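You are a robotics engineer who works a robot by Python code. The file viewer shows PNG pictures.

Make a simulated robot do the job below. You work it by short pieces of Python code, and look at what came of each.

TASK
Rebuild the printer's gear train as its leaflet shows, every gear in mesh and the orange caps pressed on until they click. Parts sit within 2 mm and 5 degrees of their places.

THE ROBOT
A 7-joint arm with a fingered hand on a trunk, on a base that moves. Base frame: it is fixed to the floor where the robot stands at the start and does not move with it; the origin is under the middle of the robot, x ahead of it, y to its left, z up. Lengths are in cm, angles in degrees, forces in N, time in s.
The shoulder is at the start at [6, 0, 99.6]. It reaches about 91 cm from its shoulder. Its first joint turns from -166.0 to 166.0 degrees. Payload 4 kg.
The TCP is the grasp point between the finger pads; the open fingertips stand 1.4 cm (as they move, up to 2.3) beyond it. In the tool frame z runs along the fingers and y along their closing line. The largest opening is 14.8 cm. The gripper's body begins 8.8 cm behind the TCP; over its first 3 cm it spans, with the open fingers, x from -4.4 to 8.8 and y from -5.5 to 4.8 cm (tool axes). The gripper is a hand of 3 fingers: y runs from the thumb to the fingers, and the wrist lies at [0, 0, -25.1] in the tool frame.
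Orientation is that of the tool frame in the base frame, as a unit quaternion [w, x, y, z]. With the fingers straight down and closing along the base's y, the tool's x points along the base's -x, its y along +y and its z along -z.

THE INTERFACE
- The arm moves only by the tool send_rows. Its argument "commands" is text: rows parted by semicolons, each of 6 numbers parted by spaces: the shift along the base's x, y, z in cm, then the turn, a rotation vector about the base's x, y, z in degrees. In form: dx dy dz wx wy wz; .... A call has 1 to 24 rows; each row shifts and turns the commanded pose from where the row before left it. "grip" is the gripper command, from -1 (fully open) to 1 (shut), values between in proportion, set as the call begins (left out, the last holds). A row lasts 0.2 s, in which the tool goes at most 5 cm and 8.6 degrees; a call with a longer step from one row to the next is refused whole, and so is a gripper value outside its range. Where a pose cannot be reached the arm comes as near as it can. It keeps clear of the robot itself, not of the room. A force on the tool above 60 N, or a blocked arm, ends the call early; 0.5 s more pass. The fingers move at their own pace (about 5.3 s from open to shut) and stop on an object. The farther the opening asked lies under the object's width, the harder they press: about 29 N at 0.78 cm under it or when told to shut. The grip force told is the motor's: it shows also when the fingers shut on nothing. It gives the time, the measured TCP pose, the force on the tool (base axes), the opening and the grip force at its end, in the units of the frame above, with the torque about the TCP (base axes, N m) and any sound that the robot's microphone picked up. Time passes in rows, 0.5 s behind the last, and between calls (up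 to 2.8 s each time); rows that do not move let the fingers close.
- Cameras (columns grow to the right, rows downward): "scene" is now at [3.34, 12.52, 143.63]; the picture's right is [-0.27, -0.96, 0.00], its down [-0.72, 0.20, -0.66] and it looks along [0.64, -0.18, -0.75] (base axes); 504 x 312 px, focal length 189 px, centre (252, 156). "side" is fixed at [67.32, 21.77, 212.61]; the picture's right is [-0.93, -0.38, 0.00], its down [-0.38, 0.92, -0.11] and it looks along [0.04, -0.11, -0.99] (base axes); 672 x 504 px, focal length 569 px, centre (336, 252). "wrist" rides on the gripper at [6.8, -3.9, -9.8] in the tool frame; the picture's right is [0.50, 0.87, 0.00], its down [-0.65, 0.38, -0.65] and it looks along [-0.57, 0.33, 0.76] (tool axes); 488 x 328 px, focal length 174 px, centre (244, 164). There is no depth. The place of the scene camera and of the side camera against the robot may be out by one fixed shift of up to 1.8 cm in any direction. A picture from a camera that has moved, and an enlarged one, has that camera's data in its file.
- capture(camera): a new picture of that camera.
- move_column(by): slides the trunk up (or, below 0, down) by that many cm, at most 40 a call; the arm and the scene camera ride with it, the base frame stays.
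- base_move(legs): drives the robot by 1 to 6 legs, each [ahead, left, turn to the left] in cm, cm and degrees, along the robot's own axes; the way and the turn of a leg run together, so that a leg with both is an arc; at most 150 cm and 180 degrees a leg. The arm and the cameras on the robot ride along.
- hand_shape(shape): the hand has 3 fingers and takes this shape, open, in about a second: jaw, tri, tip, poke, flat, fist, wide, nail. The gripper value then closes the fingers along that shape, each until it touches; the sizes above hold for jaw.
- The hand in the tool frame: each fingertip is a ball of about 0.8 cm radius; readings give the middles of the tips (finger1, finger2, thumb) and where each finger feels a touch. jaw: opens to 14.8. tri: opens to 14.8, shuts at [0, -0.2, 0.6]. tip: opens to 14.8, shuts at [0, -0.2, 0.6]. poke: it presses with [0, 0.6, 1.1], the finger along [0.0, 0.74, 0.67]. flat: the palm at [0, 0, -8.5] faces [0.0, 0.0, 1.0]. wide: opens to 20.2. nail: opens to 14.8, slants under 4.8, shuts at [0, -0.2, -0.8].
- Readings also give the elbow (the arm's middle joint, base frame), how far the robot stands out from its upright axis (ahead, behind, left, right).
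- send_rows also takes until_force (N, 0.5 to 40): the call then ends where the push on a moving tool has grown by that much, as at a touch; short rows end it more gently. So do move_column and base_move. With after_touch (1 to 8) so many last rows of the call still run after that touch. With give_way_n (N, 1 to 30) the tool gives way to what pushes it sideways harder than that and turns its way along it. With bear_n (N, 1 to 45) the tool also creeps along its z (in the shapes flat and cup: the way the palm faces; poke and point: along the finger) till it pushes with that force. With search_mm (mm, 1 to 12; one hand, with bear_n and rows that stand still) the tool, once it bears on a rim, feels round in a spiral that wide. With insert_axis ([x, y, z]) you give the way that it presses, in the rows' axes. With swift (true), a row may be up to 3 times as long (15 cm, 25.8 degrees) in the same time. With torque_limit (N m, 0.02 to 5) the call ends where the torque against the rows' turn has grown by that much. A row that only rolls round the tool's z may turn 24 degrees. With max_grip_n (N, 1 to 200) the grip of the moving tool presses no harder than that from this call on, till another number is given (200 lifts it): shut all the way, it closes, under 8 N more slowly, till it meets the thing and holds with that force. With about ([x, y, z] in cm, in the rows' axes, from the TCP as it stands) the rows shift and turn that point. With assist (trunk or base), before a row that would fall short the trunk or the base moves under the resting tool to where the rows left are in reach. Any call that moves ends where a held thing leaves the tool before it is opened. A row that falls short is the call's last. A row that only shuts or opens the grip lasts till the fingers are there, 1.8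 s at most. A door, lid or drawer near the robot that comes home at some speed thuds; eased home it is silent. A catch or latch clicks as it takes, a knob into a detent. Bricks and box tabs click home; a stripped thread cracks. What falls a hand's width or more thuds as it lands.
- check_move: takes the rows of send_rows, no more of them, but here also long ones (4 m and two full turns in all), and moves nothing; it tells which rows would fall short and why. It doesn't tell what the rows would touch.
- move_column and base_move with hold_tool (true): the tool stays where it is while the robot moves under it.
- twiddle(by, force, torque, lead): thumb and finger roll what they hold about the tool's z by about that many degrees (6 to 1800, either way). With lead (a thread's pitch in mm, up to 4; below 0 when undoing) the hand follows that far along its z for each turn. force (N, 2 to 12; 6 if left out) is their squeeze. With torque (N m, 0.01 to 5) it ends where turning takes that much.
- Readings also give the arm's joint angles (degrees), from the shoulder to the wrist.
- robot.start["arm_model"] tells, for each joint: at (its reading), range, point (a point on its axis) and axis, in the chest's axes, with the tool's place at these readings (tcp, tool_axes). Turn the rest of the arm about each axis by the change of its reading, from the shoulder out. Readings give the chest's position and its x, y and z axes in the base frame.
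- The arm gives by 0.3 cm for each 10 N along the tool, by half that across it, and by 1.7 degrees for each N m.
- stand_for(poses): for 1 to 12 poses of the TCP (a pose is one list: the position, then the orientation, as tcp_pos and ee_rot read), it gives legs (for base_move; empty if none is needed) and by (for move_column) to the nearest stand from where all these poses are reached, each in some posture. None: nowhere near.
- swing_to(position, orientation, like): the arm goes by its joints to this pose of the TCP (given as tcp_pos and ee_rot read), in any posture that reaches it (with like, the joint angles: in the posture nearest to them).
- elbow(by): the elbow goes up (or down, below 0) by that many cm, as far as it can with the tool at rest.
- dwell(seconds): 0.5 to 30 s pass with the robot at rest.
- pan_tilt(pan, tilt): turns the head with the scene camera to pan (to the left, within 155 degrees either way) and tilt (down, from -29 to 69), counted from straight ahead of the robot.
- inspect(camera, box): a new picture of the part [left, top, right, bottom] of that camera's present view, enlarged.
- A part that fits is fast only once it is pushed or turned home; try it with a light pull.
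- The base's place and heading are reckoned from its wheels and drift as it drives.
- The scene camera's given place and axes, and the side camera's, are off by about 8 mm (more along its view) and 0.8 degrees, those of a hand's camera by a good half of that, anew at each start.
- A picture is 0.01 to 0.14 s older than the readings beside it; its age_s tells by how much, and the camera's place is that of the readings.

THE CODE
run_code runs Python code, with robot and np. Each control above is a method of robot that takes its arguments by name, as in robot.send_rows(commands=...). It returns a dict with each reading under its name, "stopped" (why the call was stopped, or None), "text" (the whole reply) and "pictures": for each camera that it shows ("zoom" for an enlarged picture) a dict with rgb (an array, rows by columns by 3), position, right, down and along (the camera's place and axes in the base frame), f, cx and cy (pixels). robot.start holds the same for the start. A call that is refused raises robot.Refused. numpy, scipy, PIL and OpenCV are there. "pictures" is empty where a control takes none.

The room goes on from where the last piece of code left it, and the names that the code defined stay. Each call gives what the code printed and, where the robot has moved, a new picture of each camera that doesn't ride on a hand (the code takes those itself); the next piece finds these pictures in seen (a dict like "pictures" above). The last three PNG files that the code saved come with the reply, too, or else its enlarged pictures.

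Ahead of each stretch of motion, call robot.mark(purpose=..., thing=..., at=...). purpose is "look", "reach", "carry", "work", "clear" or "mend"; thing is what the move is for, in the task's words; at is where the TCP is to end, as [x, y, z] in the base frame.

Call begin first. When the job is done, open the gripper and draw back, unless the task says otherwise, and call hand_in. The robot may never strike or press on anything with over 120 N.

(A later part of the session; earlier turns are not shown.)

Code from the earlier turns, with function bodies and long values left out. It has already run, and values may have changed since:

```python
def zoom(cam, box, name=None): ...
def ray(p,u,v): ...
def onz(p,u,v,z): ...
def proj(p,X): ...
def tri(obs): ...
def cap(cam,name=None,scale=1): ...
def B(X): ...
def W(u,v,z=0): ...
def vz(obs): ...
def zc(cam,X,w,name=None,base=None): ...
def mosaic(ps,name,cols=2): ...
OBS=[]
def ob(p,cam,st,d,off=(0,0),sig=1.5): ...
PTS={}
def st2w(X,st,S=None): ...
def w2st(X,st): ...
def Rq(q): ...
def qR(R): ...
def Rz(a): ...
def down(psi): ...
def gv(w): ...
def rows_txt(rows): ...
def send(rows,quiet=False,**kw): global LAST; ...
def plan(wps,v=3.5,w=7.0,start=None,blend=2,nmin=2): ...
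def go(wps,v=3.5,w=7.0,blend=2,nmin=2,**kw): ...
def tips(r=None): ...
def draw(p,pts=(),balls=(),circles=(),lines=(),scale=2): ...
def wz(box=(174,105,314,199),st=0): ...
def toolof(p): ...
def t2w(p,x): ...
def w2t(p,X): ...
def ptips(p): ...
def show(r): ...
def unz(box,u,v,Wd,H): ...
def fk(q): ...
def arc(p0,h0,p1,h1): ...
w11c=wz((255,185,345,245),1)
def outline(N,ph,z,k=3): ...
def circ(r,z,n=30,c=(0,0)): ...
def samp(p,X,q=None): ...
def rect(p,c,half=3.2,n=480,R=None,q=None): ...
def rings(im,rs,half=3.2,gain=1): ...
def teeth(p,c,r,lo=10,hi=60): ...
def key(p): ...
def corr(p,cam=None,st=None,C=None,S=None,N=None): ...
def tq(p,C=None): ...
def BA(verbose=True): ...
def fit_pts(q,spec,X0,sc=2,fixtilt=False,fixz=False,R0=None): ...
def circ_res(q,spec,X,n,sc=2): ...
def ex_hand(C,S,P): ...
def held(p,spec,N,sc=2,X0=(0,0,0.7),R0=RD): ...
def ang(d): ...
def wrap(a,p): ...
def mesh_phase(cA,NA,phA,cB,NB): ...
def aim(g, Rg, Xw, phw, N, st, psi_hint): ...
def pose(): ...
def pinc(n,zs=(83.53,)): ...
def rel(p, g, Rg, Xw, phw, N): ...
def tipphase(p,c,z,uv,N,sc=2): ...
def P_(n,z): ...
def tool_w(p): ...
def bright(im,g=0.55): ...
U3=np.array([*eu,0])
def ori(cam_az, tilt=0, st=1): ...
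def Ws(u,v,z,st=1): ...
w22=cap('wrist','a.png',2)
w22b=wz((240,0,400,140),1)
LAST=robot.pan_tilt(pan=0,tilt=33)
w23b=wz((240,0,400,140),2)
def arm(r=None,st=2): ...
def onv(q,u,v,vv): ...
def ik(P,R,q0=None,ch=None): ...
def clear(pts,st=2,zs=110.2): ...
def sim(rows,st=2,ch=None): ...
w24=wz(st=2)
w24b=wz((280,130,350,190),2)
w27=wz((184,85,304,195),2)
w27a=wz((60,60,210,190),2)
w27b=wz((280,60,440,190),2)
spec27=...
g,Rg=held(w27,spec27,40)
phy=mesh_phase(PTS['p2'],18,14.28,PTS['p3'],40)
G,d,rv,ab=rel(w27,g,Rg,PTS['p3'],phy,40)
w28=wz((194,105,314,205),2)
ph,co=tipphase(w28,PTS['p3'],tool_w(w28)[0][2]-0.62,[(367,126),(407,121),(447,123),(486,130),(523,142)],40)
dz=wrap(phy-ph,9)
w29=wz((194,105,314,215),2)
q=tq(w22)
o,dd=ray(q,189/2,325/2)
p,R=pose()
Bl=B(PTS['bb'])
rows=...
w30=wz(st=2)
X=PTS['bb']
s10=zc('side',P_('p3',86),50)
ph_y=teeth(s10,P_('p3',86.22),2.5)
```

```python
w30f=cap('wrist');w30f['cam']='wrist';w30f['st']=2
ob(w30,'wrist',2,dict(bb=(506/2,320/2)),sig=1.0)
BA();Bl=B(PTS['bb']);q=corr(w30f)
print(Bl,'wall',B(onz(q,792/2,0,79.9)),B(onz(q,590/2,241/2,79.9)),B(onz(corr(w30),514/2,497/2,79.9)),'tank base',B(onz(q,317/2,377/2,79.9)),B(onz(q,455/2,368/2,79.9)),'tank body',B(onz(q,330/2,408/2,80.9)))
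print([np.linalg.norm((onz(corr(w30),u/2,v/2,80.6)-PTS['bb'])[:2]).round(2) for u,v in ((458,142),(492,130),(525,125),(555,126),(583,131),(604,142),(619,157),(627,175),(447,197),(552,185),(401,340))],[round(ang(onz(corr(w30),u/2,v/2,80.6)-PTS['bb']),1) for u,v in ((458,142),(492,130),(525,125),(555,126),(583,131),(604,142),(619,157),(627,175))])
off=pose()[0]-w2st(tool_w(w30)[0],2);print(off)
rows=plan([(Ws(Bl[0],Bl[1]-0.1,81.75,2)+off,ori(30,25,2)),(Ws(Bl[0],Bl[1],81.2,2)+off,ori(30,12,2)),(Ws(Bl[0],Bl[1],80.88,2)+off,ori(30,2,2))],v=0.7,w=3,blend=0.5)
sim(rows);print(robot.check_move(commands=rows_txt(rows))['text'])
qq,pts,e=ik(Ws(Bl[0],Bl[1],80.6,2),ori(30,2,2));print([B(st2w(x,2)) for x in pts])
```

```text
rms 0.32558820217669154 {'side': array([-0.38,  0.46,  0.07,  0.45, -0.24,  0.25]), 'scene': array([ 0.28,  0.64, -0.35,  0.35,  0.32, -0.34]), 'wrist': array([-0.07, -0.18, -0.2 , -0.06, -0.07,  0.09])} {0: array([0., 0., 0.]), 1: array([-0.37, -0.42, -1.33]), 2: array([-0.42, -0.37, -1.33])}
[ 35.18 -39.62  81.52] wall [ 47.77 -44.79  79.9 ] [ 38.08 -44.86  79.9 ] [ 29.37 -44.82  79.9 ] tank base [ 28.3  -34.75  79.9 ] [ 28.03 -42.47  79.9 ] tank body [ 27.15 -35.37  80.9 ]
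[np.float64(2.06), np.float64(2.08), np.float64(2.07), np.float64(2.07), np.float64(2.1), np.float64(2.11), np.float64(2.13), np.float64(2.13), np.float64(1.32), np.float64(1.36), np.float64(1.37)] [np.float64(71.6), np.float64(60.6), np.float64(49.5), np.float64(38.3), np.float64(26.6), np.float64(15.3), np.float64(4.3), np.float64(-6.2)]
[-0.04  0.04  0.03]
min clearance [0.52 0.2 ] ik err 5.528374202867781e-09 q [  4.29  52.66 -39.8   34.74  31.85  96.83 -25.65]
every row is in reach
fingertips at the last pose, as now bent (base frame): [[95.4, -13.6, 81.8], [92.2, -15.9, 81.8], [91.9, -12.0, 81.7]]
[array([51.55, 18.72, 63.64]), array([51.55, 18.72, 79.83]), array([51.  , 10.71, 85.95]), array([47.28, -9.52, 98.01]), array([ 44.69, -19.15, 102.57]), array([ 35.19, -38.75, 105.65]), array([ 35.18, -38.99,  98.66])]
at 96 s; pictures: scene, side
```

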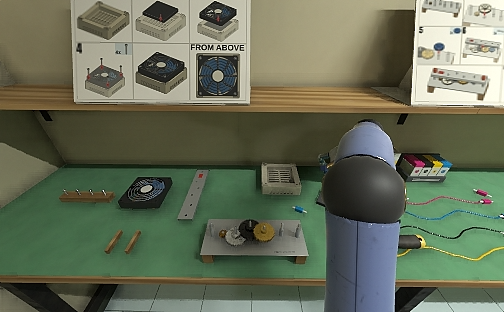

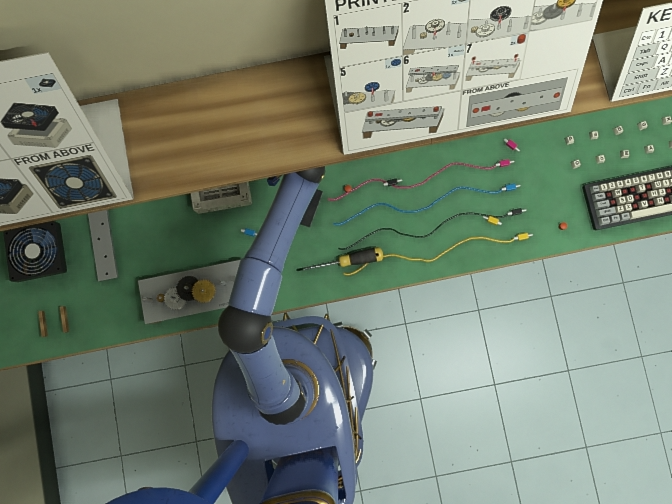

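```python
send(rows,until_force=4)
w31=wz(st=2);X=PTS['bb'];print(B(tool_w(w31)[0]),[B(x) for x in arm()[3:6]])
mosaic([bright(draw(w31,circles=[(X,0.315),(X,.8),(X-[0,0,.9],2.1)]),0.8)],'a.png',1)
cap('wrist','b.png',2)
```

```text
t: 98.3
tcp_pos: [93.24, -13.87, 80.88]
ee_rot: [0.02, 0.954, 0.298, 0.005]
contact_force: [0.3, 0.0, 0.3]
torque: [-0.01, -0.01, 0.04]
grip_width: 2.88
finger_force: 0.0
shape: nail
fingertips: [[2.01, 1.08, -0.78], [-2.01, 1.1, -0.74], [-0.01, -2.36, -0.79]]
joint angles: [4.2, 51.5, -38.5, 36.4, 30.4, 95.7, -25.4]
elbow: [85.51, 18.11, 98.59]
robot x, y, heading: [69.8, 47.82, -54.5]
[ 35.14 -39.39  80.9 ] [array([47.4 , -9.24, 98.34]), array([ 44.72, -18.85, 102.91]), array([ 35.21, -38.44, 105.93])]
at 98 s; pictures: scene, side, a.png, b.png
```

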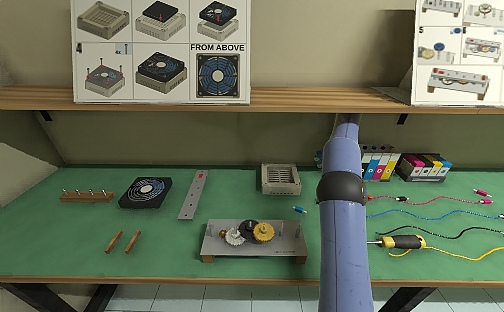

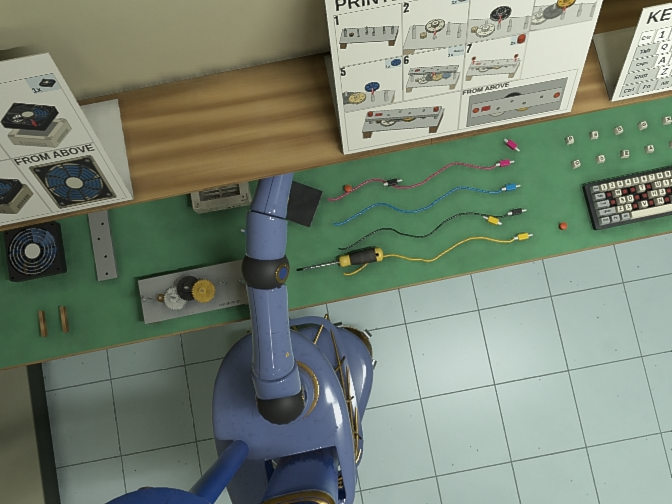

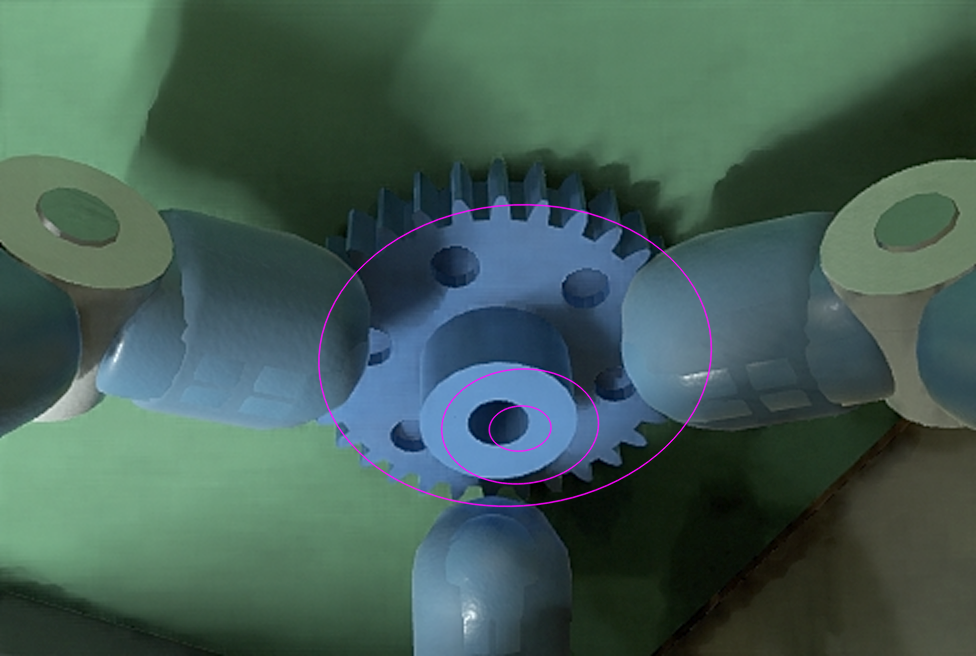

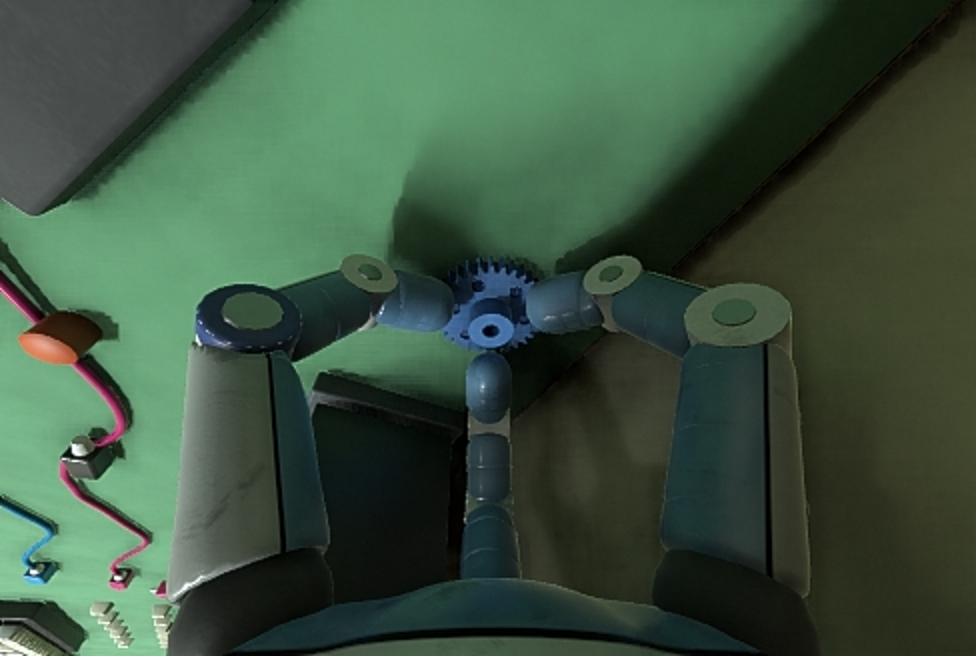

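```python
ob(w31,'wrist',2,dict(bb=(498.5/2,422.5/2)),sig=1.0)
w31b=wz((0,140,75,190),2)
send([[0,0,-0.12,*(U3*0.4)]]*2+[[0,0,-0.12,0,0,0]]*4,until_force=3)
if LAST['stopped']:
    send([[0]*6]*5,grip=1,max_grip_n=5,bear_n=4)
w32=wz((194,115,294,195),2)
mosaic([bright(draw(w32),0.8)],'a.png',1)
mosaic([w31b],'b.png',1)
```

```text
t: 99.8
tcp_pos: [93.33, -13.79, 80.68]
ee_rot: [0.013, 0.954, 0.299, 0.003]
contact_force: [0.2, -0.2, 2.0]
torque: [0.01, 0.01, 0.01]
grip_width: 3.01
finger_force: 0.1
shape: nail
fingertips: [[2.01, 1.08, -0.78], [-2.02, 1.16, -0.74], [-0.01, -2.36, -0.79]]
touch: [-, -, [0.04, -1.65, -0.04]]
joint angles: [4.6, 52.4, -38.3, 34.9, 30.3, 96.9, -25.0]
elbow: [85.93, 17.56, 97.98]
robot x, y, heading: [69.8, 47.81, -54.5]
stopped in row 5: the force on the tool changed by as much as was asked; the commanded pose now lies on the row's line, as far along as the tool got
t: 102.3
tcp_pos: [93.17, -13.9, 80.54]
ee_rot: [0.016, 0.954, 0.298, 0.004]
contact_force: [0.0, -1.0, 6.3]
mean force: [-0.06, -0.43, 3.38]
torque: [0.01, 0.02, 0.0]
grip_width: 1.31
finger_force: 5.5
shape: nail
fingertips: [[1.15, 0.66, -0.89], [-1.37, 0.75, -0.95], [-0.06, -1.27, -0.86]]
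touch: [[0.82, 0.44, -0.71], [-0.89, 0.41, -0.6], [-0.02, -0.85, -0.53]]
joint angles: [4.5, 52.3, -38.2, 35.5, 30.3, 96.4, -25.1]
elbow: [86.03, 17.24, 97.85]
robot x, y, heading: [69.8, 47.81, -54.5]
at 102 s; pictures: scene, side, a.png, b.png
```

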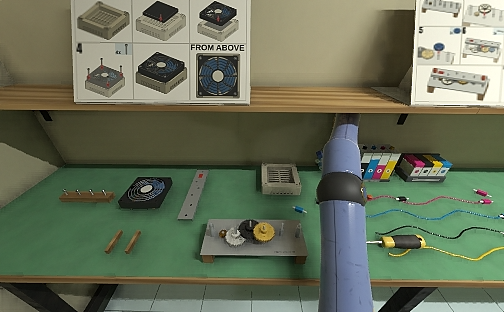

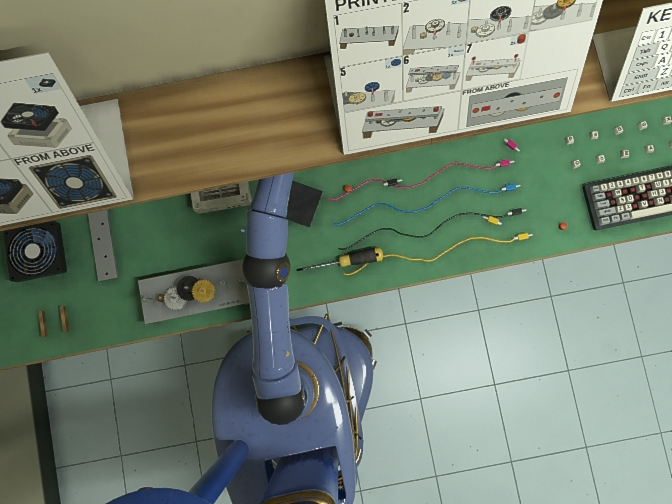

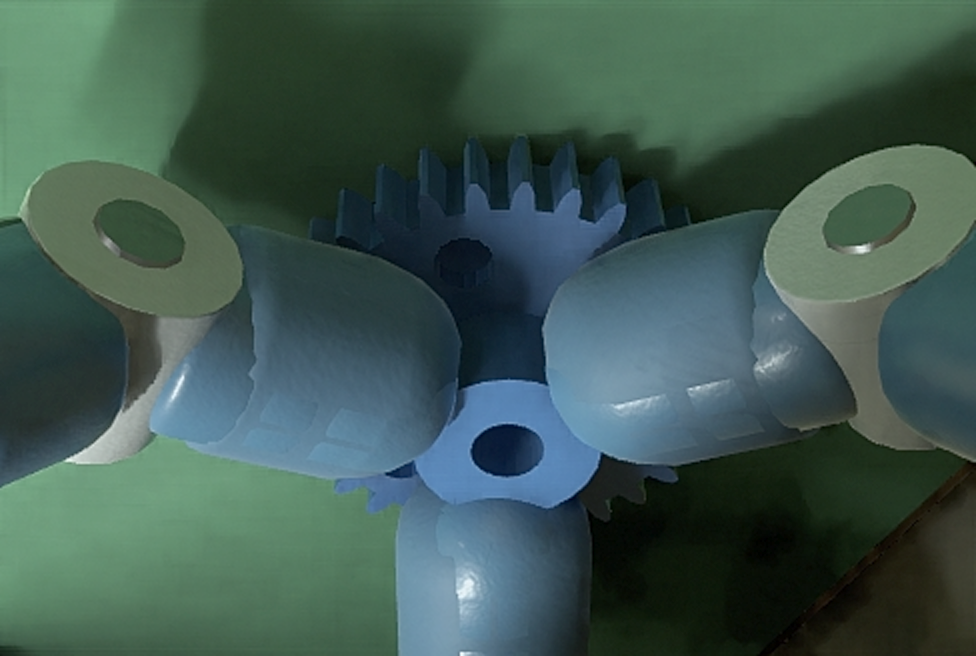

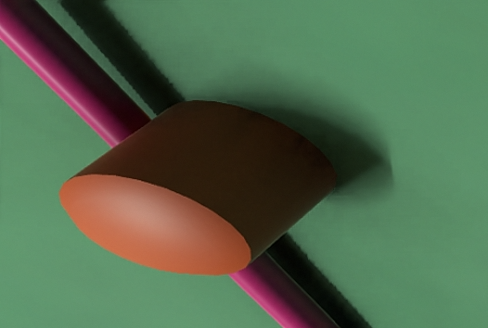

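```python
ob(w31b,'wrist',2,dict(cap2=(156,224.5)),sig=3)
spec32=[(0,1.6,[(507,450)]),(1.35,0.7,[(464.5,263)]),(2.1,0.7,[(335,491),(370,513),(605,520),(643,503),(677,480),(475,183),(525,182),(574,189),(621,203),(426,193)]),(2.1,0,[(472,137),(521,135),(569,141),(614,156),(655,179),(425,147),(381,164),(343,187),(313,218),(688,208)])]
g,Rg=held(w32,spec32,32)
phb=mesh_phase(PTS['p3'],40,ph_y[1],PTS['p4'],32)
P,Rt=aim(g,Rg,PTS['p4']+[0,0,1.9],phb,32,2,ori(34,0,2));print(P,(Rt*ori(34,0,2).inv()).as_rotvec(degrees=True))
robot.mark(purpose='carry',thing='blue gear',at=[P[0],P[1],86.2])
p,R=pose()
rows=[[0,0,0.35,0,0,0]]+plan([(Ws(35.3,-39,81.1,2),ori(30,12,2)),(Ws(35.6,-37,82.7,2),ori(30,28,2)),(Ws(38.5,-28,84.3,2),ori(30,27,2)),(Ws(50,-17,91.5,2),ori(32,12,2)),(P,Rt)],v=2.4,w=4.5,blend=1.0,start=(p+[0,0,0.2],R))
assert sim(rows)>0.1
print(len(rows));send(rows)
w33=wz((184,75,304,195),2);print(tool_w(w33)[0])
mosaic([bright(draw(w33,circles=[(P_('p4',83.53),0.5),(P_('p4',85.5),0.5)],pts=[PTS[n] for n in ('p3','p2','p5')]),0.8)],'a.png',1)
w33a=wz((194,115,294,195),2)
mosaic([bright(draw(w33a),0.8)],'b.png',1)
```

```text
held [-0.02  0.06  0.62  1.69  0.12] rms 0.005654525043792804 coh 0.9781698881137529
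[95.21 24.31 90.62] [-1.36 -1.    2.78]
min clearance [ 0.52 -0.08] ik err 4.5156815645389085e-09 q [-65.84 -18.42 -38.2  105.48 -12.03  87.7   22.67]
Traceback (most recent call last):
  File "code62", line 10, in <module>
    assert sim(rows)>0.1
           ^^^^^^^^^^^^^
AssertionError
at 102 s; pictures: none, as the robot has not moved
```

```python
rows=[[0,0,0.33,0,0,0]]+plan([(Ws(35.3,-39.2,81.0,2),ori(30,13,2)),(Ws(35.4,-38.2,81.9,2),ori(30,29,2)),(Ws(36,-34,82.9,2),ori(30,31,2)),(Ws(38.5,-28,84.3,2),ori(30,29,2)),(Ws(50,-17,91.5,2),ori(32,12,2)),(P,Rt)],v=2.4,w=5,blend=1.0,start=(p+[0,0,0.18],R))
assert sim(rows)>0.15
print(len(rows));send(rows)
w33=wz((184,75,304,195),2);print(tool_w(w33)[0])
mosaic([bright(draw(w33,circles=[(P_('p4',83.53),0.5),(P_('p4',85.5),0.5)],pts=[PTS[n] for n in ('p3','p2','p5')]),0.8)],'a.png',1)
w33a=wz((194,115,294,195),2)
mosaic([bright(draw(w33a),0.8)],'b.png',1)
```

```text
min clearance [0.56 0.24] ik err 7.028225936531984e-09 q [-65.84 -18.42 -38.2  105.48 -12.03  87.7   22.67]
25
t: 108.4
tcp_pos: [95.31, 24.23, 90.64]
ee_rot: [0.011, 0.933, 0.36, 0.004]
contact_force: [1.1, 0.1, -0.4]
torque: [0.0, 0.03, -0.03]
grip_width: 1.27
finger_force: 2.7
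shape: nail
fingertips: [[1.18, 0.7, -0.76], [-1.22, 0.75, -0.84], [-0.06, -1.27, -0.86]]
touch: [[0.71, 0.52, -0.8], [-0.82, 0.32, -0.79], [-0.1, -0.76, -0.76]]
joint angles: [-34.1, -13.6, -15.6, 105.2, -3.9, 86.7, 12.1]
elbow: [68.76, 43.84, 112.93]
robot x, y, heading: [69.8, 47.81, -54.5]
[94.79 24.18 90.53]
at 108 s; pictures: scene, side, a.png, b.png
```

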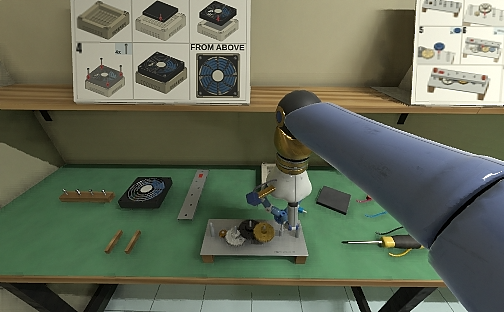

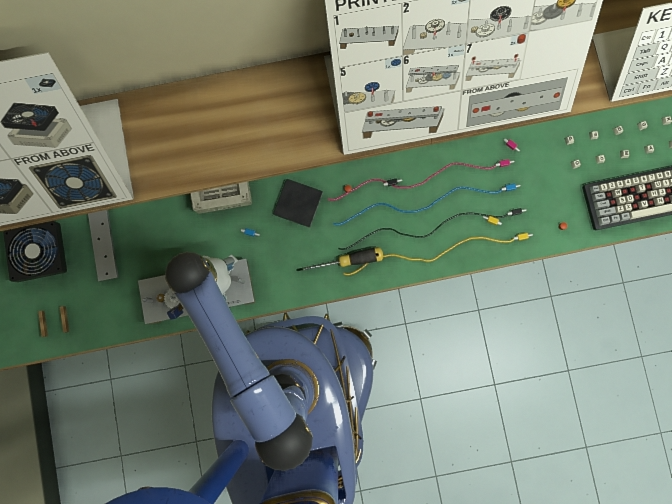

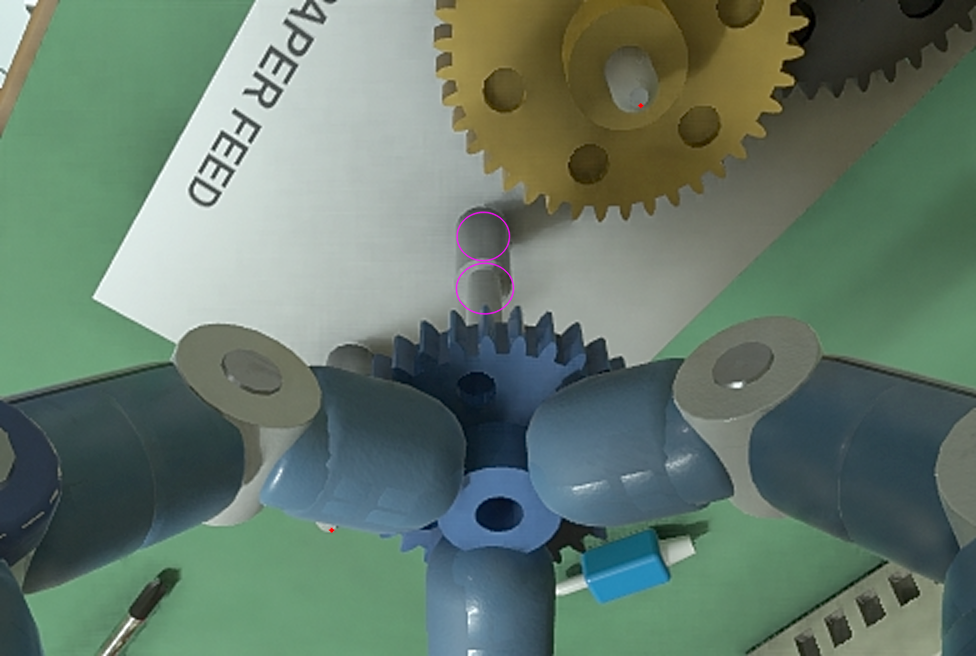

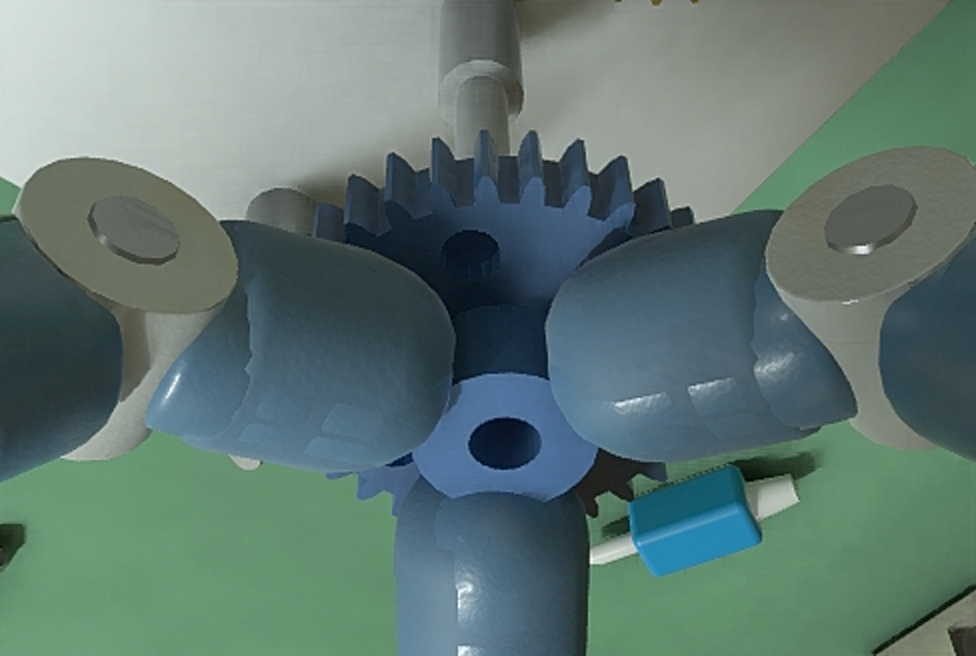

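```python
ob(w33,'wrist',2,dict(p3=(640/2,97.5/2),c3=(93/2,298/2)),sig=1.0);ob(w33a,'wrist',2,dict(p5=(247/2,463/2)),sig=1.5)
BA(False)
spec33=[(0,1.6,[(505,443)]),(1.35,0.7,[(470.5,254.5)]),(2.1,0.7,[(326,478),(360,500),(395,517),(594,517),(632,501),(666,479),(485,176),(535,177),(585,186),(632,203),(435,184)]),(2.1,0,[(484,129),(533,130),(581,139),(624,155),(662,179),(436,137),(390,153),(351,175),(319,205),(692,210)])]
g,Rg=held(w33a,spec33,32)
print('yellow phase',tipphase(w33,PTS['p3'],86.22,[(549,215),(574,220),(600,222),(626,221),(651,216),(678,207),(702,193)],40),ph_y)
phb=mesh_phase(PTS['p3'],40,ph_y[1],PTS['p4'],32)
G,d,rv,ab=rel(w33,g,Rg,PTS['p4'],phb,32);print(G,d,rv,PTS['p4'],onz(corr(w33a),481/2,97/2,85.52))
assert np.abs(d[:2]).max()<0.3 and np.abs(rv).max()<4
send([[d[0]/3,d[1]/3,-0.5,rv[0]/6,rv[1]/6,rv[2]/3]]*3+[[0,0,-0.25,0,0,0]]*7,until_force=4)
w34=wz((184,95,314,205),2);print(tool_w(w34)[0])
mosaic([bright(draw(w34,pts=[PTS[n] for n in ('p5','p3','p4')]),0.7)],'a.png',1)
```

```text
held [-0.01  0.05  0.69  1.73  0.33] rms 0.005741077518876783 coh 0.987852715672072
yellow phase (np.float64(-3.042433860886258), np.float64(0.9722342849765478)) (np.int64(40), np.float64(6.361619438325837))
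[94.77 23.97 89.83] [-0.13 -0.02 -1.71] [-0.59 -0.1   2.42] [94.65 23.95 88.12] [94.66 23.97 85.52]
t: 110.7
tcp_pos: [95.15, 24.33, 87.36]
ee_rot: [0.013, 0.926, 0.378, 0.006]
contact_force: [0.4, -0.6, -0.5]
torque: [0.01, -0.02, 0.01]
grip_width: 1.28
finger_force: 3.6
shape: nail
fingertips: [[1.17, 0.75, -0.89], [-1.22, 0.75, -0.84], [-0.06, -1.27, -0.86]]
touch: [[0.75, 0.5, -0.78], [-0.86, 0.31, -0.82], [-0.09, -0.72, -0.79]]
joint angles: [-33.9, -14.2, -15.8, 111.4, -4.2, 80.7, 10.1]
elbow: [68.38, 43.75, 113.38]
robot x, y, heading: [69.8, 47.81, -54.5]
[94.56 23.95 87.38]
at 111 s; pictures: scene, side, a.png
```

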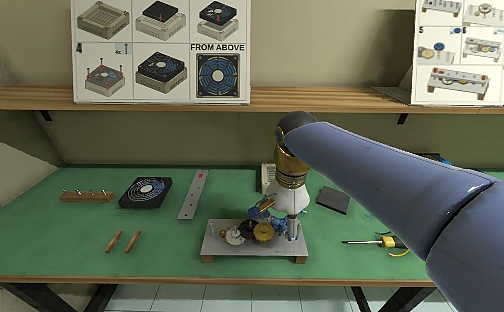

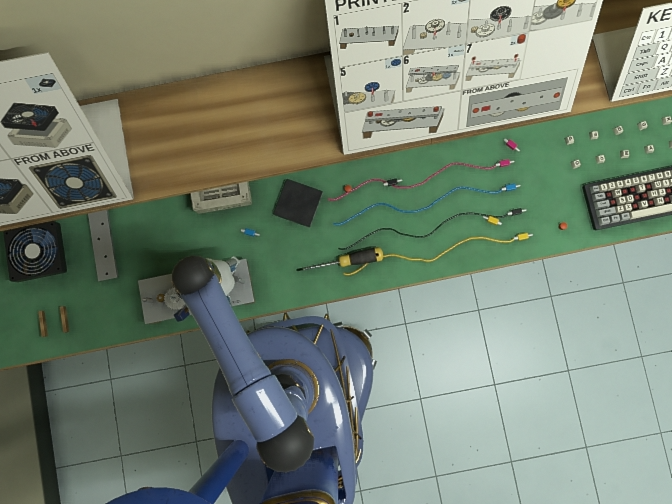

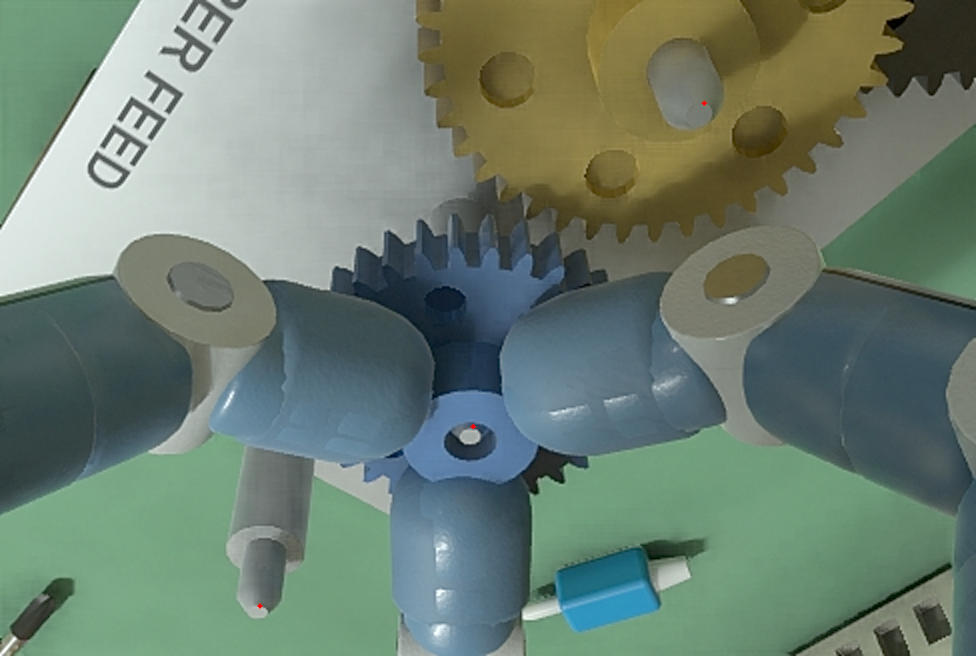

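```python
ob(w34,'wrist',2,dict(p3=(700/2,112/2),p4=(469.5/2,436/2),p5=(259/2,612/2)),sig=1.0)
BA(False)
py,co=tipphase(w34,PTS['p3'],86.22,[(529,217),(557,231),(589,240),(621,243),(655,242),(688,236),(723,227)],40)
phb=mesh_phase(PTS['p3'],40,py,PTS['p4'],32)
ph,co=tipphase(w34,PTS['p4'],tool_w(w34)[0][2]-0.69,[(420,219),(455,214),(490,214),(524,220),(556,232),(583,250)],32);dz=wrap(phb-ph,11.25);print(py,ph,co,dz)
assert abs(dz)<2.5
send([[0,0,-0.25,0,0,dz]]+[[0,0,-0.15,0,0,0]]*10,until_force=4)
w35=wz((184,95,314,215),2);print(tool_w(w35)[0])
mosaic([bright(draw(w35,pts=[PTS[n] for n in ('p5','p3','p4')],circles=[(P_('p4',86.22),2.1),(P_('p4',87.12),.8)]),0.7)],'a.png',1)
```

```text
-3.0002071213906705 -1.7750796512737652 0.9956156323635528 0.7119100630399728
t: 113.0
tcp_pos: [95.07, 24.27, 86.34]
ee_rot: [0.014, 0.924, 0.382, 0.006]
contact_force: [0.6, -0.1, 2.4]
torque: [-0.02, -0.05, -0.03]
grip_width: 1.28
finger_force: 5.3
shape: nail
fingertips: [[1.18, 0.62, -0.74], [-1.22, 0.63, -0.79], [-0.06, -1.27, -0.86]]
touch: [[0.81, 0.41, -0.6], [-0.82, 0.32, -0.74], [-0.16, -0.69, -0.73]]
joint angles: [-33.8, -14.2, -15.8, 113.2, -4.2, 78.8, 9.5]
elbow: [68.38, 43.75, 113.38]
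robot x, y, heading: [69.8, 47.81, -54.5]
stopped in row 9: the force on the tool changed by as much as was asked; the commanded pose now lies on the row's line, as far along as the tool got
[94.56 24.01 86.32]
at 113 s; pictures: scene, side, a.png
```

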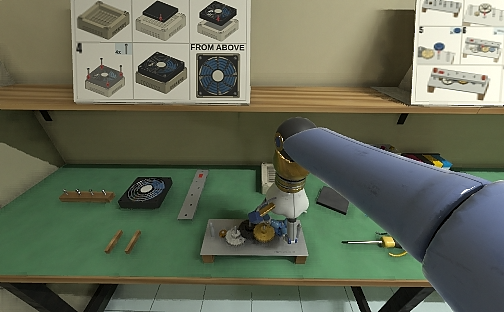

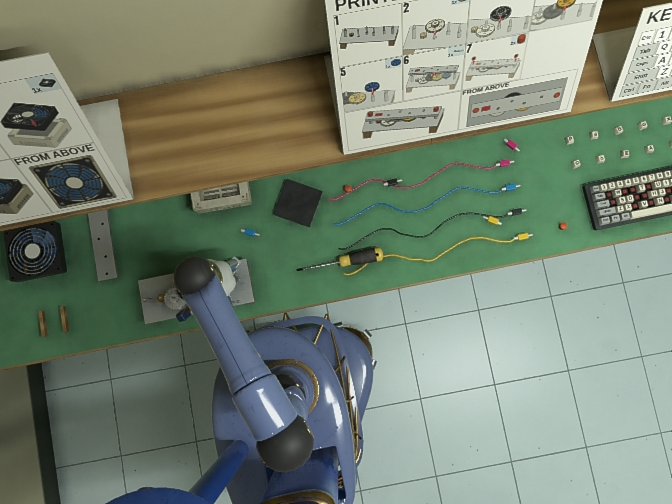

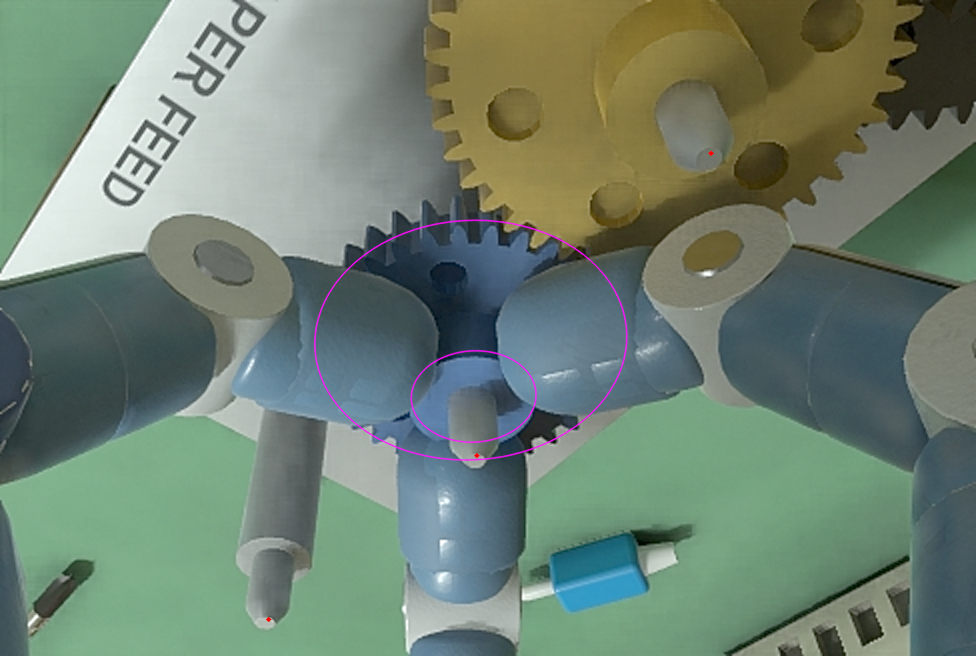

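```python
s11=zoom('side',[60,205,160,285]);s11['cam']='side'
c13=zoom('scene',[150,165,240,222])
mosaic([s11,c13,w24b,w11c],'a.png')
for n in ('h5','h4','h3'): print(n,B(PTS[n]))
```

```text
h5 [ 87.64 -19.76  77.03]
h4 [ 86.86 -24.27  77.7 ]
h3 [ 51389.2  -96373.07 -89856.83]
at 113 s; pictures: a.png
```

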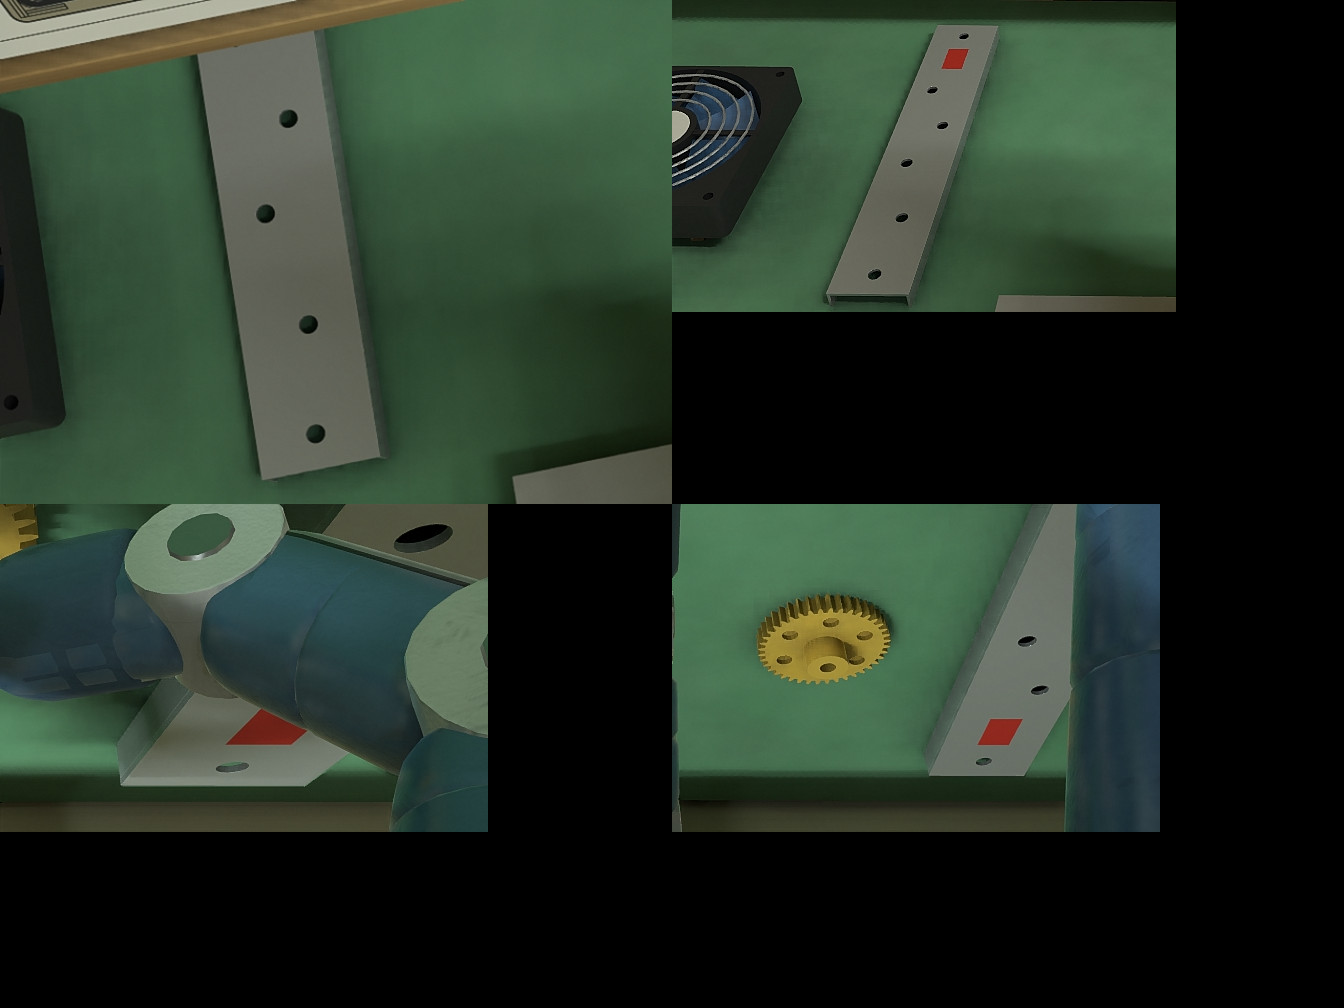

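```python
for n in ('h5','h4','h3'): PTS.pop(n)
ob(s11,'side',0,dict(h5=(315.5,433.5),h4=(308.5,324.5),h3=(265.5,213.5),h2=(288.5,118.5),k1=(261.5,479.5),k2=(381,457.5)),sig=1)
ob(c13,'scene',2,dict(h5=(874.5,274.5),h4=(902,218),h3=(906.5,163),h2=(942.5,125.5),h1=(932.5,90),h0=(964,36.5),k1=(827,294.5),k2=(909,295),k3=(998,26),k4=(936.5,25.5)),(672,0),sig=1)
ob(w24b,'wrist',2,dict(h0=(232,767),k3=(121,785.5),k4=(306,785.5),h3=(423.5,538.5)),(0,504),sig=1.2)
ob(w11c,'wrist',1,dict(h0=(984,761.5),h1=(1039.5,690),h2=(1027,641),k3=(930,775.5),k4=(1025,775.5)),(672,504),sig=1)
ob(w22b,'wrist',1,dict(k2=(739,65.5),k1=(865,66.5)),(488,0),sig=1);ob(w23b,'wrist',2,dict(k2=(738.5,393),k1=(864.5,394)),(488,328),sig=1)
BA()
for n in ('h5','h4','h3','h2','h1','h0','k1','k2','k3','k4'): print(n,B(PTS[n]))
def rigid2(A,Bp):
    a=A[:,:2]-A[:,:2].mean(0);b=Bp[:,:2]-Bp[:,:2].mean(0);th=np.degrees(np.arctan2((a[:,0]*b[:,1]-a[:,1]*b[:,0]).sum(),(a*b).sum()));return th,Rz(th).apply(np.c_[a,0*a[:,0]])[:,:2]-b
H=np.array([PTS['h%d'%i] for i in range(6)]);PP=np.array([PTS['p%d'%i] for i in range(6)])
print(rigid2(H,PP));print([B(x) for x in PP])
print('shoulder',[ (z,np.round(proj(corr(w35),P_('p5',z))*2,1)) for z in (87.1,87.2,87.3,87.4)],proj(corr(w35),PTS['p5'])*2)
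print('fan corner',B(onz(corr(s11),66,418,79.9)))
```

```text
rms 3.8755615206566927 {'side': array([-0.31,  0.42,  0.21,  0.44, -0.25,  0.34]), 'scene': array([ 0.45,  0.68, -0.27,  0.4 ,  0.19, -0.33]), 'wrist': array([-0.01, -0.18, -0.2 , -0.07, -0.24,  0.12])} {0: array([0., 0., 0.]), 1: array([-0.41, -0.53, -1.28]), 2: array([-0.47, -0.47, -1.31])}
 big yb wrist 1 [-2.68  0.52]
 big h0 wrist 1 [ 3.89 -0.88]
 big k4 wrist 1 [ 5.15 -0.49]
 big h3 wrist 1 [-2.68  9.96]
 big h3 wrist 2 [-2.7  10.28]
 big yb wrist 2 [11.9  28.66]
 big h3 scene 2 [ 5.44 -8.1 ]
 big h0 scene 2 [-2.8  -0.38]
 big h0 wrist 2 [-17.1    0.22]
 big k3 wrist 2 [-2.83 -0.33]
 big k4 wrist 2 [-22.22   0.26]
 big h3 wrist 2 [55.38 -3.64]
h5 [ 85.55 -17.72  80.99]
h4 [ 85.18 -21.76  81.  ]
h3 [ 85.72 -26.03  81.85]
h2 [ 84.83 -29.57  80.9 ]
h1 [ 86.6  -33.42  80.66]
h0 [ 86.13 -39.62  80.5 ]
k1 [ 87.79 -16.48  80.86]
k2 [ 83.29 -16.32  81.1 ]
k3 [ 83.78 -40.75  80.65]
k4 [ 88.26 -40.49  80.75]
(np.float64(88.2330473913318), array([[ 0.38,  0.44],
       [ 0.18,  0.2 ],
       [-0.12, -0.14],
       [-0.03, -0.55],
       [-0.18, -0.06],
       [-0.23,  0.11]]))
[array([75.78, -9.24, 88.42]), array([69.89, -8.48, 88.11]), array([ 66.43, -10.02,  88.1 ]), array([63.08, -8.63, 88.1 ]), array([58.64, -9.53, 88.12]), array([54.56, -9.2 , 88.38])]
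shoulder [(87.1, array([280.2, 547. ])), (87.2, array([279.4, 552.4])), (87.3, array([278.6, 557.8])), (87.4, array([277.8, 563.3]))] [269.46 620.62]
fan corner [ 94.98 -20.37  79.9 ]
at 113 s; pictures: none, as the robot has not moved
```

```python
OBS[:]=[o for o in OBS if not (o[1] is w24b and o[0]=='h3')]
print([ (n,proj(corr(w24b),PTS[n])) for n in ('h2','h3','h4')])
BA();BA()
for n in ('h5','h4','h3','h2','h1','h0','k1','k2','k3','k4'): print(n,B(PTS[n]))
H=np.array([PTS['h%d'%i] for i in range(6)]);PP=np.array([PTS['p%d'%i] for i in range(6)])
print(rigid2(H,PP));print([B(x) for x in PP])
print('shoulder',[ (z,np.round(proj(corr(w34),P_('p5',z))*2,1)) for z in (87.1,87.2,87.3,87.4)],proj(corr(w34),PTS['p5'])*2)
```

```text
[('h2', array([312.86,  95.8 ])), ('h3', array([489.96,  30.13])), ('h4', array([ 651.06, -267.62]))]
rms 0.3158375103712599 {'side': array([-0.26,  0.53,  0.23,  0.48, -0.28,  0.29]), 'scene': array([ 0.27,  0.64, -0.35,  0.32,  0.35, -0.28]), 'wrist': array([-0.06, -0.17, -0.2 , -0.03, -0.08,  0.14])} {0: array([0., 0., 0.]), 1: array([-0.44, -0.5 , -1.32]), 2: array([-0.48, -0.47, -1.27])}
rms 0.3158373980728348 {'side': array([-0.26,  0.53,  0.23,  0.48, -0.28,  0.29]), 'scene': array([ 0.27,  0.64, -0.35,  0.32,  0.35, -0.28]), 'wrist': array([-0.06, -0.17, -0.2 , -0.03, -0.08,  0.14])} {0: array([0., 0., 0.]), 1: array([-0.44, -0.5 , -1.32]), 2: array([-0.48, -0.47, -1.27])}
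h5 [ 85.61 -17.68  80.88]
h4 [ 85.22 -21.73  80.91]
h3 [ 86.15 -26.16  80.91]
h2 [ 84.76 -29.53  80.9 ]
h1 [ 86.29 -33.03  80.88]
h0 [ 85.49 -38.85  80.93]
k1 [ 87.84 -16.42  80.78]
k2 [ 83.36 -16.3   80.95]
k3 [ 83.29 -40.11  80.95]
k4 [ 87.73 -40.17  80.92]
(np.float64(90.19158040517462), array([[-0.01, -0.02],
       [ 0.03,  0.04],
       [-0.  ,  0.01],
       [-0.02, -0.  ],
       [ 0.  , -0.04],
       [ 0.  ,  0.02]]))
[array([75.77, -9.19, 88.42]), array([69.87, -8.44, 88.13]), array([66.42, -9.97, 88.11]), array([63.07, -8.59, 88.11]), array([58.64, -9.5 , 88.13]), array([54.56, -9.17, 88.38])]
shoulder [(87.1, array([268.8, 539.8])), (87.2, array([268. , 545.1])), (87.3, array([267.3, 550.5])), (87.4, array([266.5, 555.9]))] [258.28 612.05]
at 113 s; pictures: none, as the robot has not moved
```

```python
p,R=pose()
robot.mark(purpose='clear',thing='blue gear',at=[p[0],p[1],91])
send([[0]*6,[0,0,0.1,0,0,0],[0,0,1.2,0,0,0],[0,0,1.8,0,0,0]],grip=gv(2.8),quiet=True); print(LAST['grip_width'],LAST.get('touch'))
robot.mark(purpose='reach',thing='top plate',at=list(Ws(84.55,-23.5,81.3,2)))
rows=plan([([p[0],p[1],92],None),(Ws(78,-14,92,2),ori(-35,4,2)),(Ws(84.55,-20,85.5,2),ori(-60,7,2))],v=2.6,w=7,blend=1.2)
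assert sim(rows)>1
print(len(rows));send(rows,grip=gv(6.2))
w36=wz((124,50,364,211),2);print(B(tool_w(w36)[0]))
mosaic([draw(w36,pts=[PTS['h%d'%i] for i in range(6)],balls=ptips(w36))],'a.png',1)
s12=zoom('side',[145,255,240,326],'b.png')
c14=zoom('scene',[205,205,305,267],'c.png')
```

```text
2.78 None
min clearance [3.56 5.36] ik err 2.4597095442824386e-10 q [-53.24  22.74 -15.4   72.85   1.46  79.73 129.31]
18
t: 119.3
tcp_pos: [122.6, 30.61, 85.54]
ee_rot: [0.025, 0.887, -0.458, 0.055]
contact_force: [-0.2, 1.4, 0.1]
torque: [-0.01, -0.01, 0.03]
grip_width: 6.17
finger_force: 0.1
shape: nail
fingertips: [[3.32, 1.94, 0.02], [-3.29, 1.88, -0.01], [0.0, -3.91, -0.01]]
joint angles: [-43.3, 22.0, -1.0, 72.8, -4.1, 79.9, 132.9]
elbow: [88.92, 39.38, 109.44]
robot x, y, heading: [69.8, 47.81, -54.5]
[ 84.74 -20.02  85.43]
at 119 s; pictures: scene, side, a.png, b.png, c.png
```

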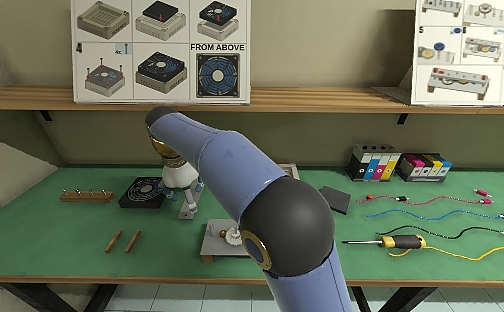

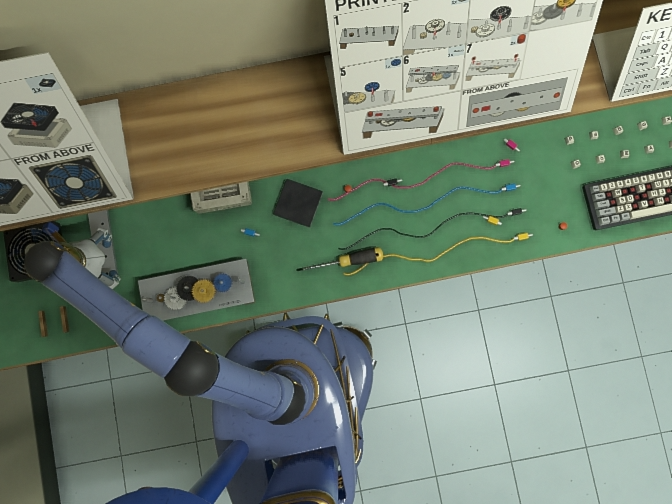

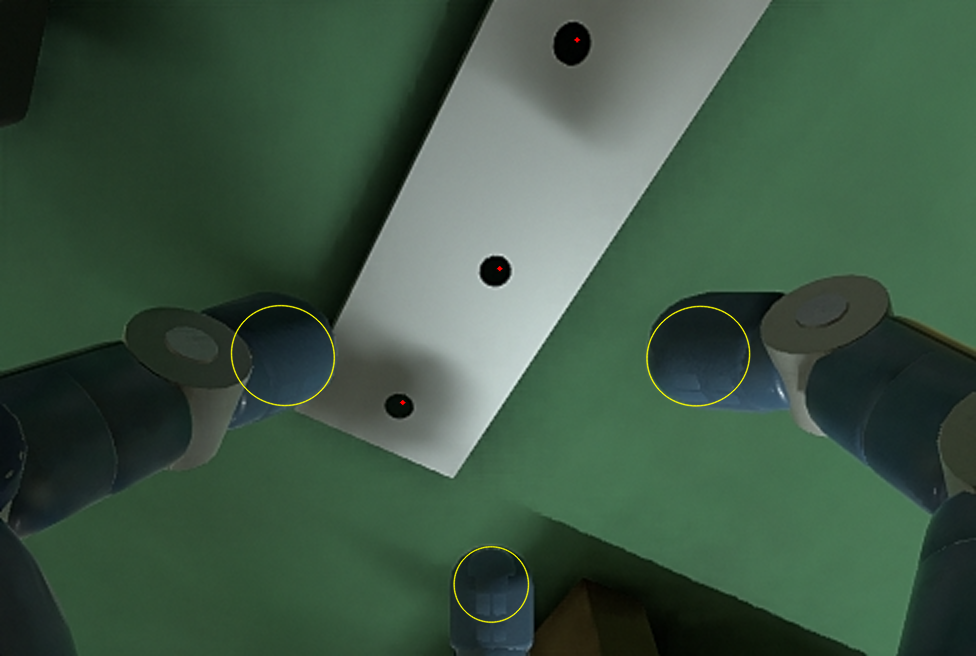

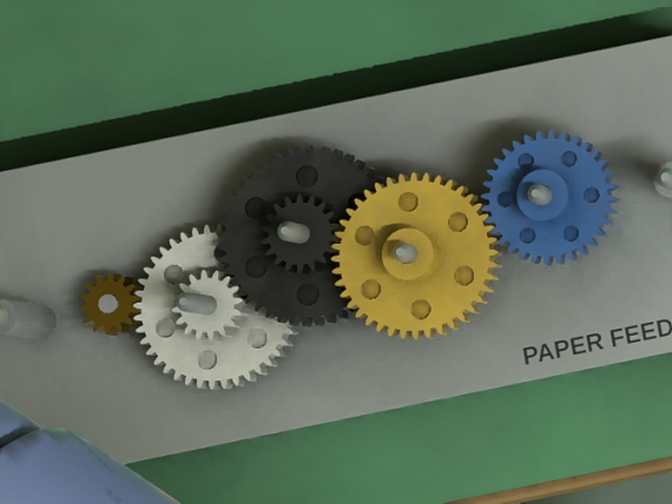

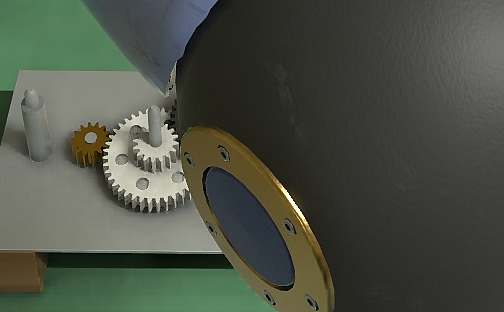

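```python
ob(w36,'wrist',2,dict(h3=(572/2,44/2),h4=(495.5/2,271/2),h5=(399.5/2,406/2),k2=(453/2,478.5/2)),sig=0.7)
BA(False)
LAST=robot.hand_shape(shape='jaw')
uc=(B(PTS['h0'])[0]+B(PTS['h5'])[0])/2-0.99;print(uc)
off=pose()[0]-w2st(tool_w(w36)[0],2);print(off);off=off*0.5
rows=plan([(Ws(uc,-20.6,83.3,2)+off,ori(-60.2,1,2)),(Ws(uc,-22.4,81.75,2)+off,ori(-60.2,0,2))],v=0.45,w=3,blend=1.2)
assert sim(rows)>0.0
print(len(rows));send(rows,grip=gv(7.6),max_grip_n=200)
w37=wz((124,70,364,231),2);print(B(tool_w(w37)[0]))
mosaic([draw(w37,pts=[PTS['h%d'%i] for i in range(6)],balls=ptips(w37))],'a.png',1)
print([B(x[0]) for x in ptips(w37)])
```

```text
84.55390064517796
[-0.01  0.01  0.07]
min clearance [0.09 1.13] ik err 4.957655619364232e-09 q [-39.28  30.49  -1.    66.12   0.51  83.38 128.78]
12
t: 123.1
tcp_pos: [123.73, 28.39, 81.89]
ee_rot: [0.002, 0.887, -0.462, 0.003]
contact_force: [0.7, -0.4, 0.6]
torque: [0.03, -0.03, 0.0]
grip_width: 7.49
finger_force: 0.1
shape: jaw
fingertips: [[3.99, 2.32, 0.65], [-4.04, 2.36, 0.59], [0.06, -4.65, 0.66]]
joint angles: [-39.2, 30.1, -0.8, 66.4, 0.1, 83.3, 128.8]
elbow: [92.67, 37.79, 107.09]
robot x, y, heading: [69.8, 47.81, -54.5]
[ 84.38 -22.33  81.77]
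[array([ 82.04, -26.32,  81.14]), array([ 82.03, -18.29,  81.18]), array([ 89.03, -22.41,  81.1 ])]
at 123 s; pictures: scene, side, a.png
```

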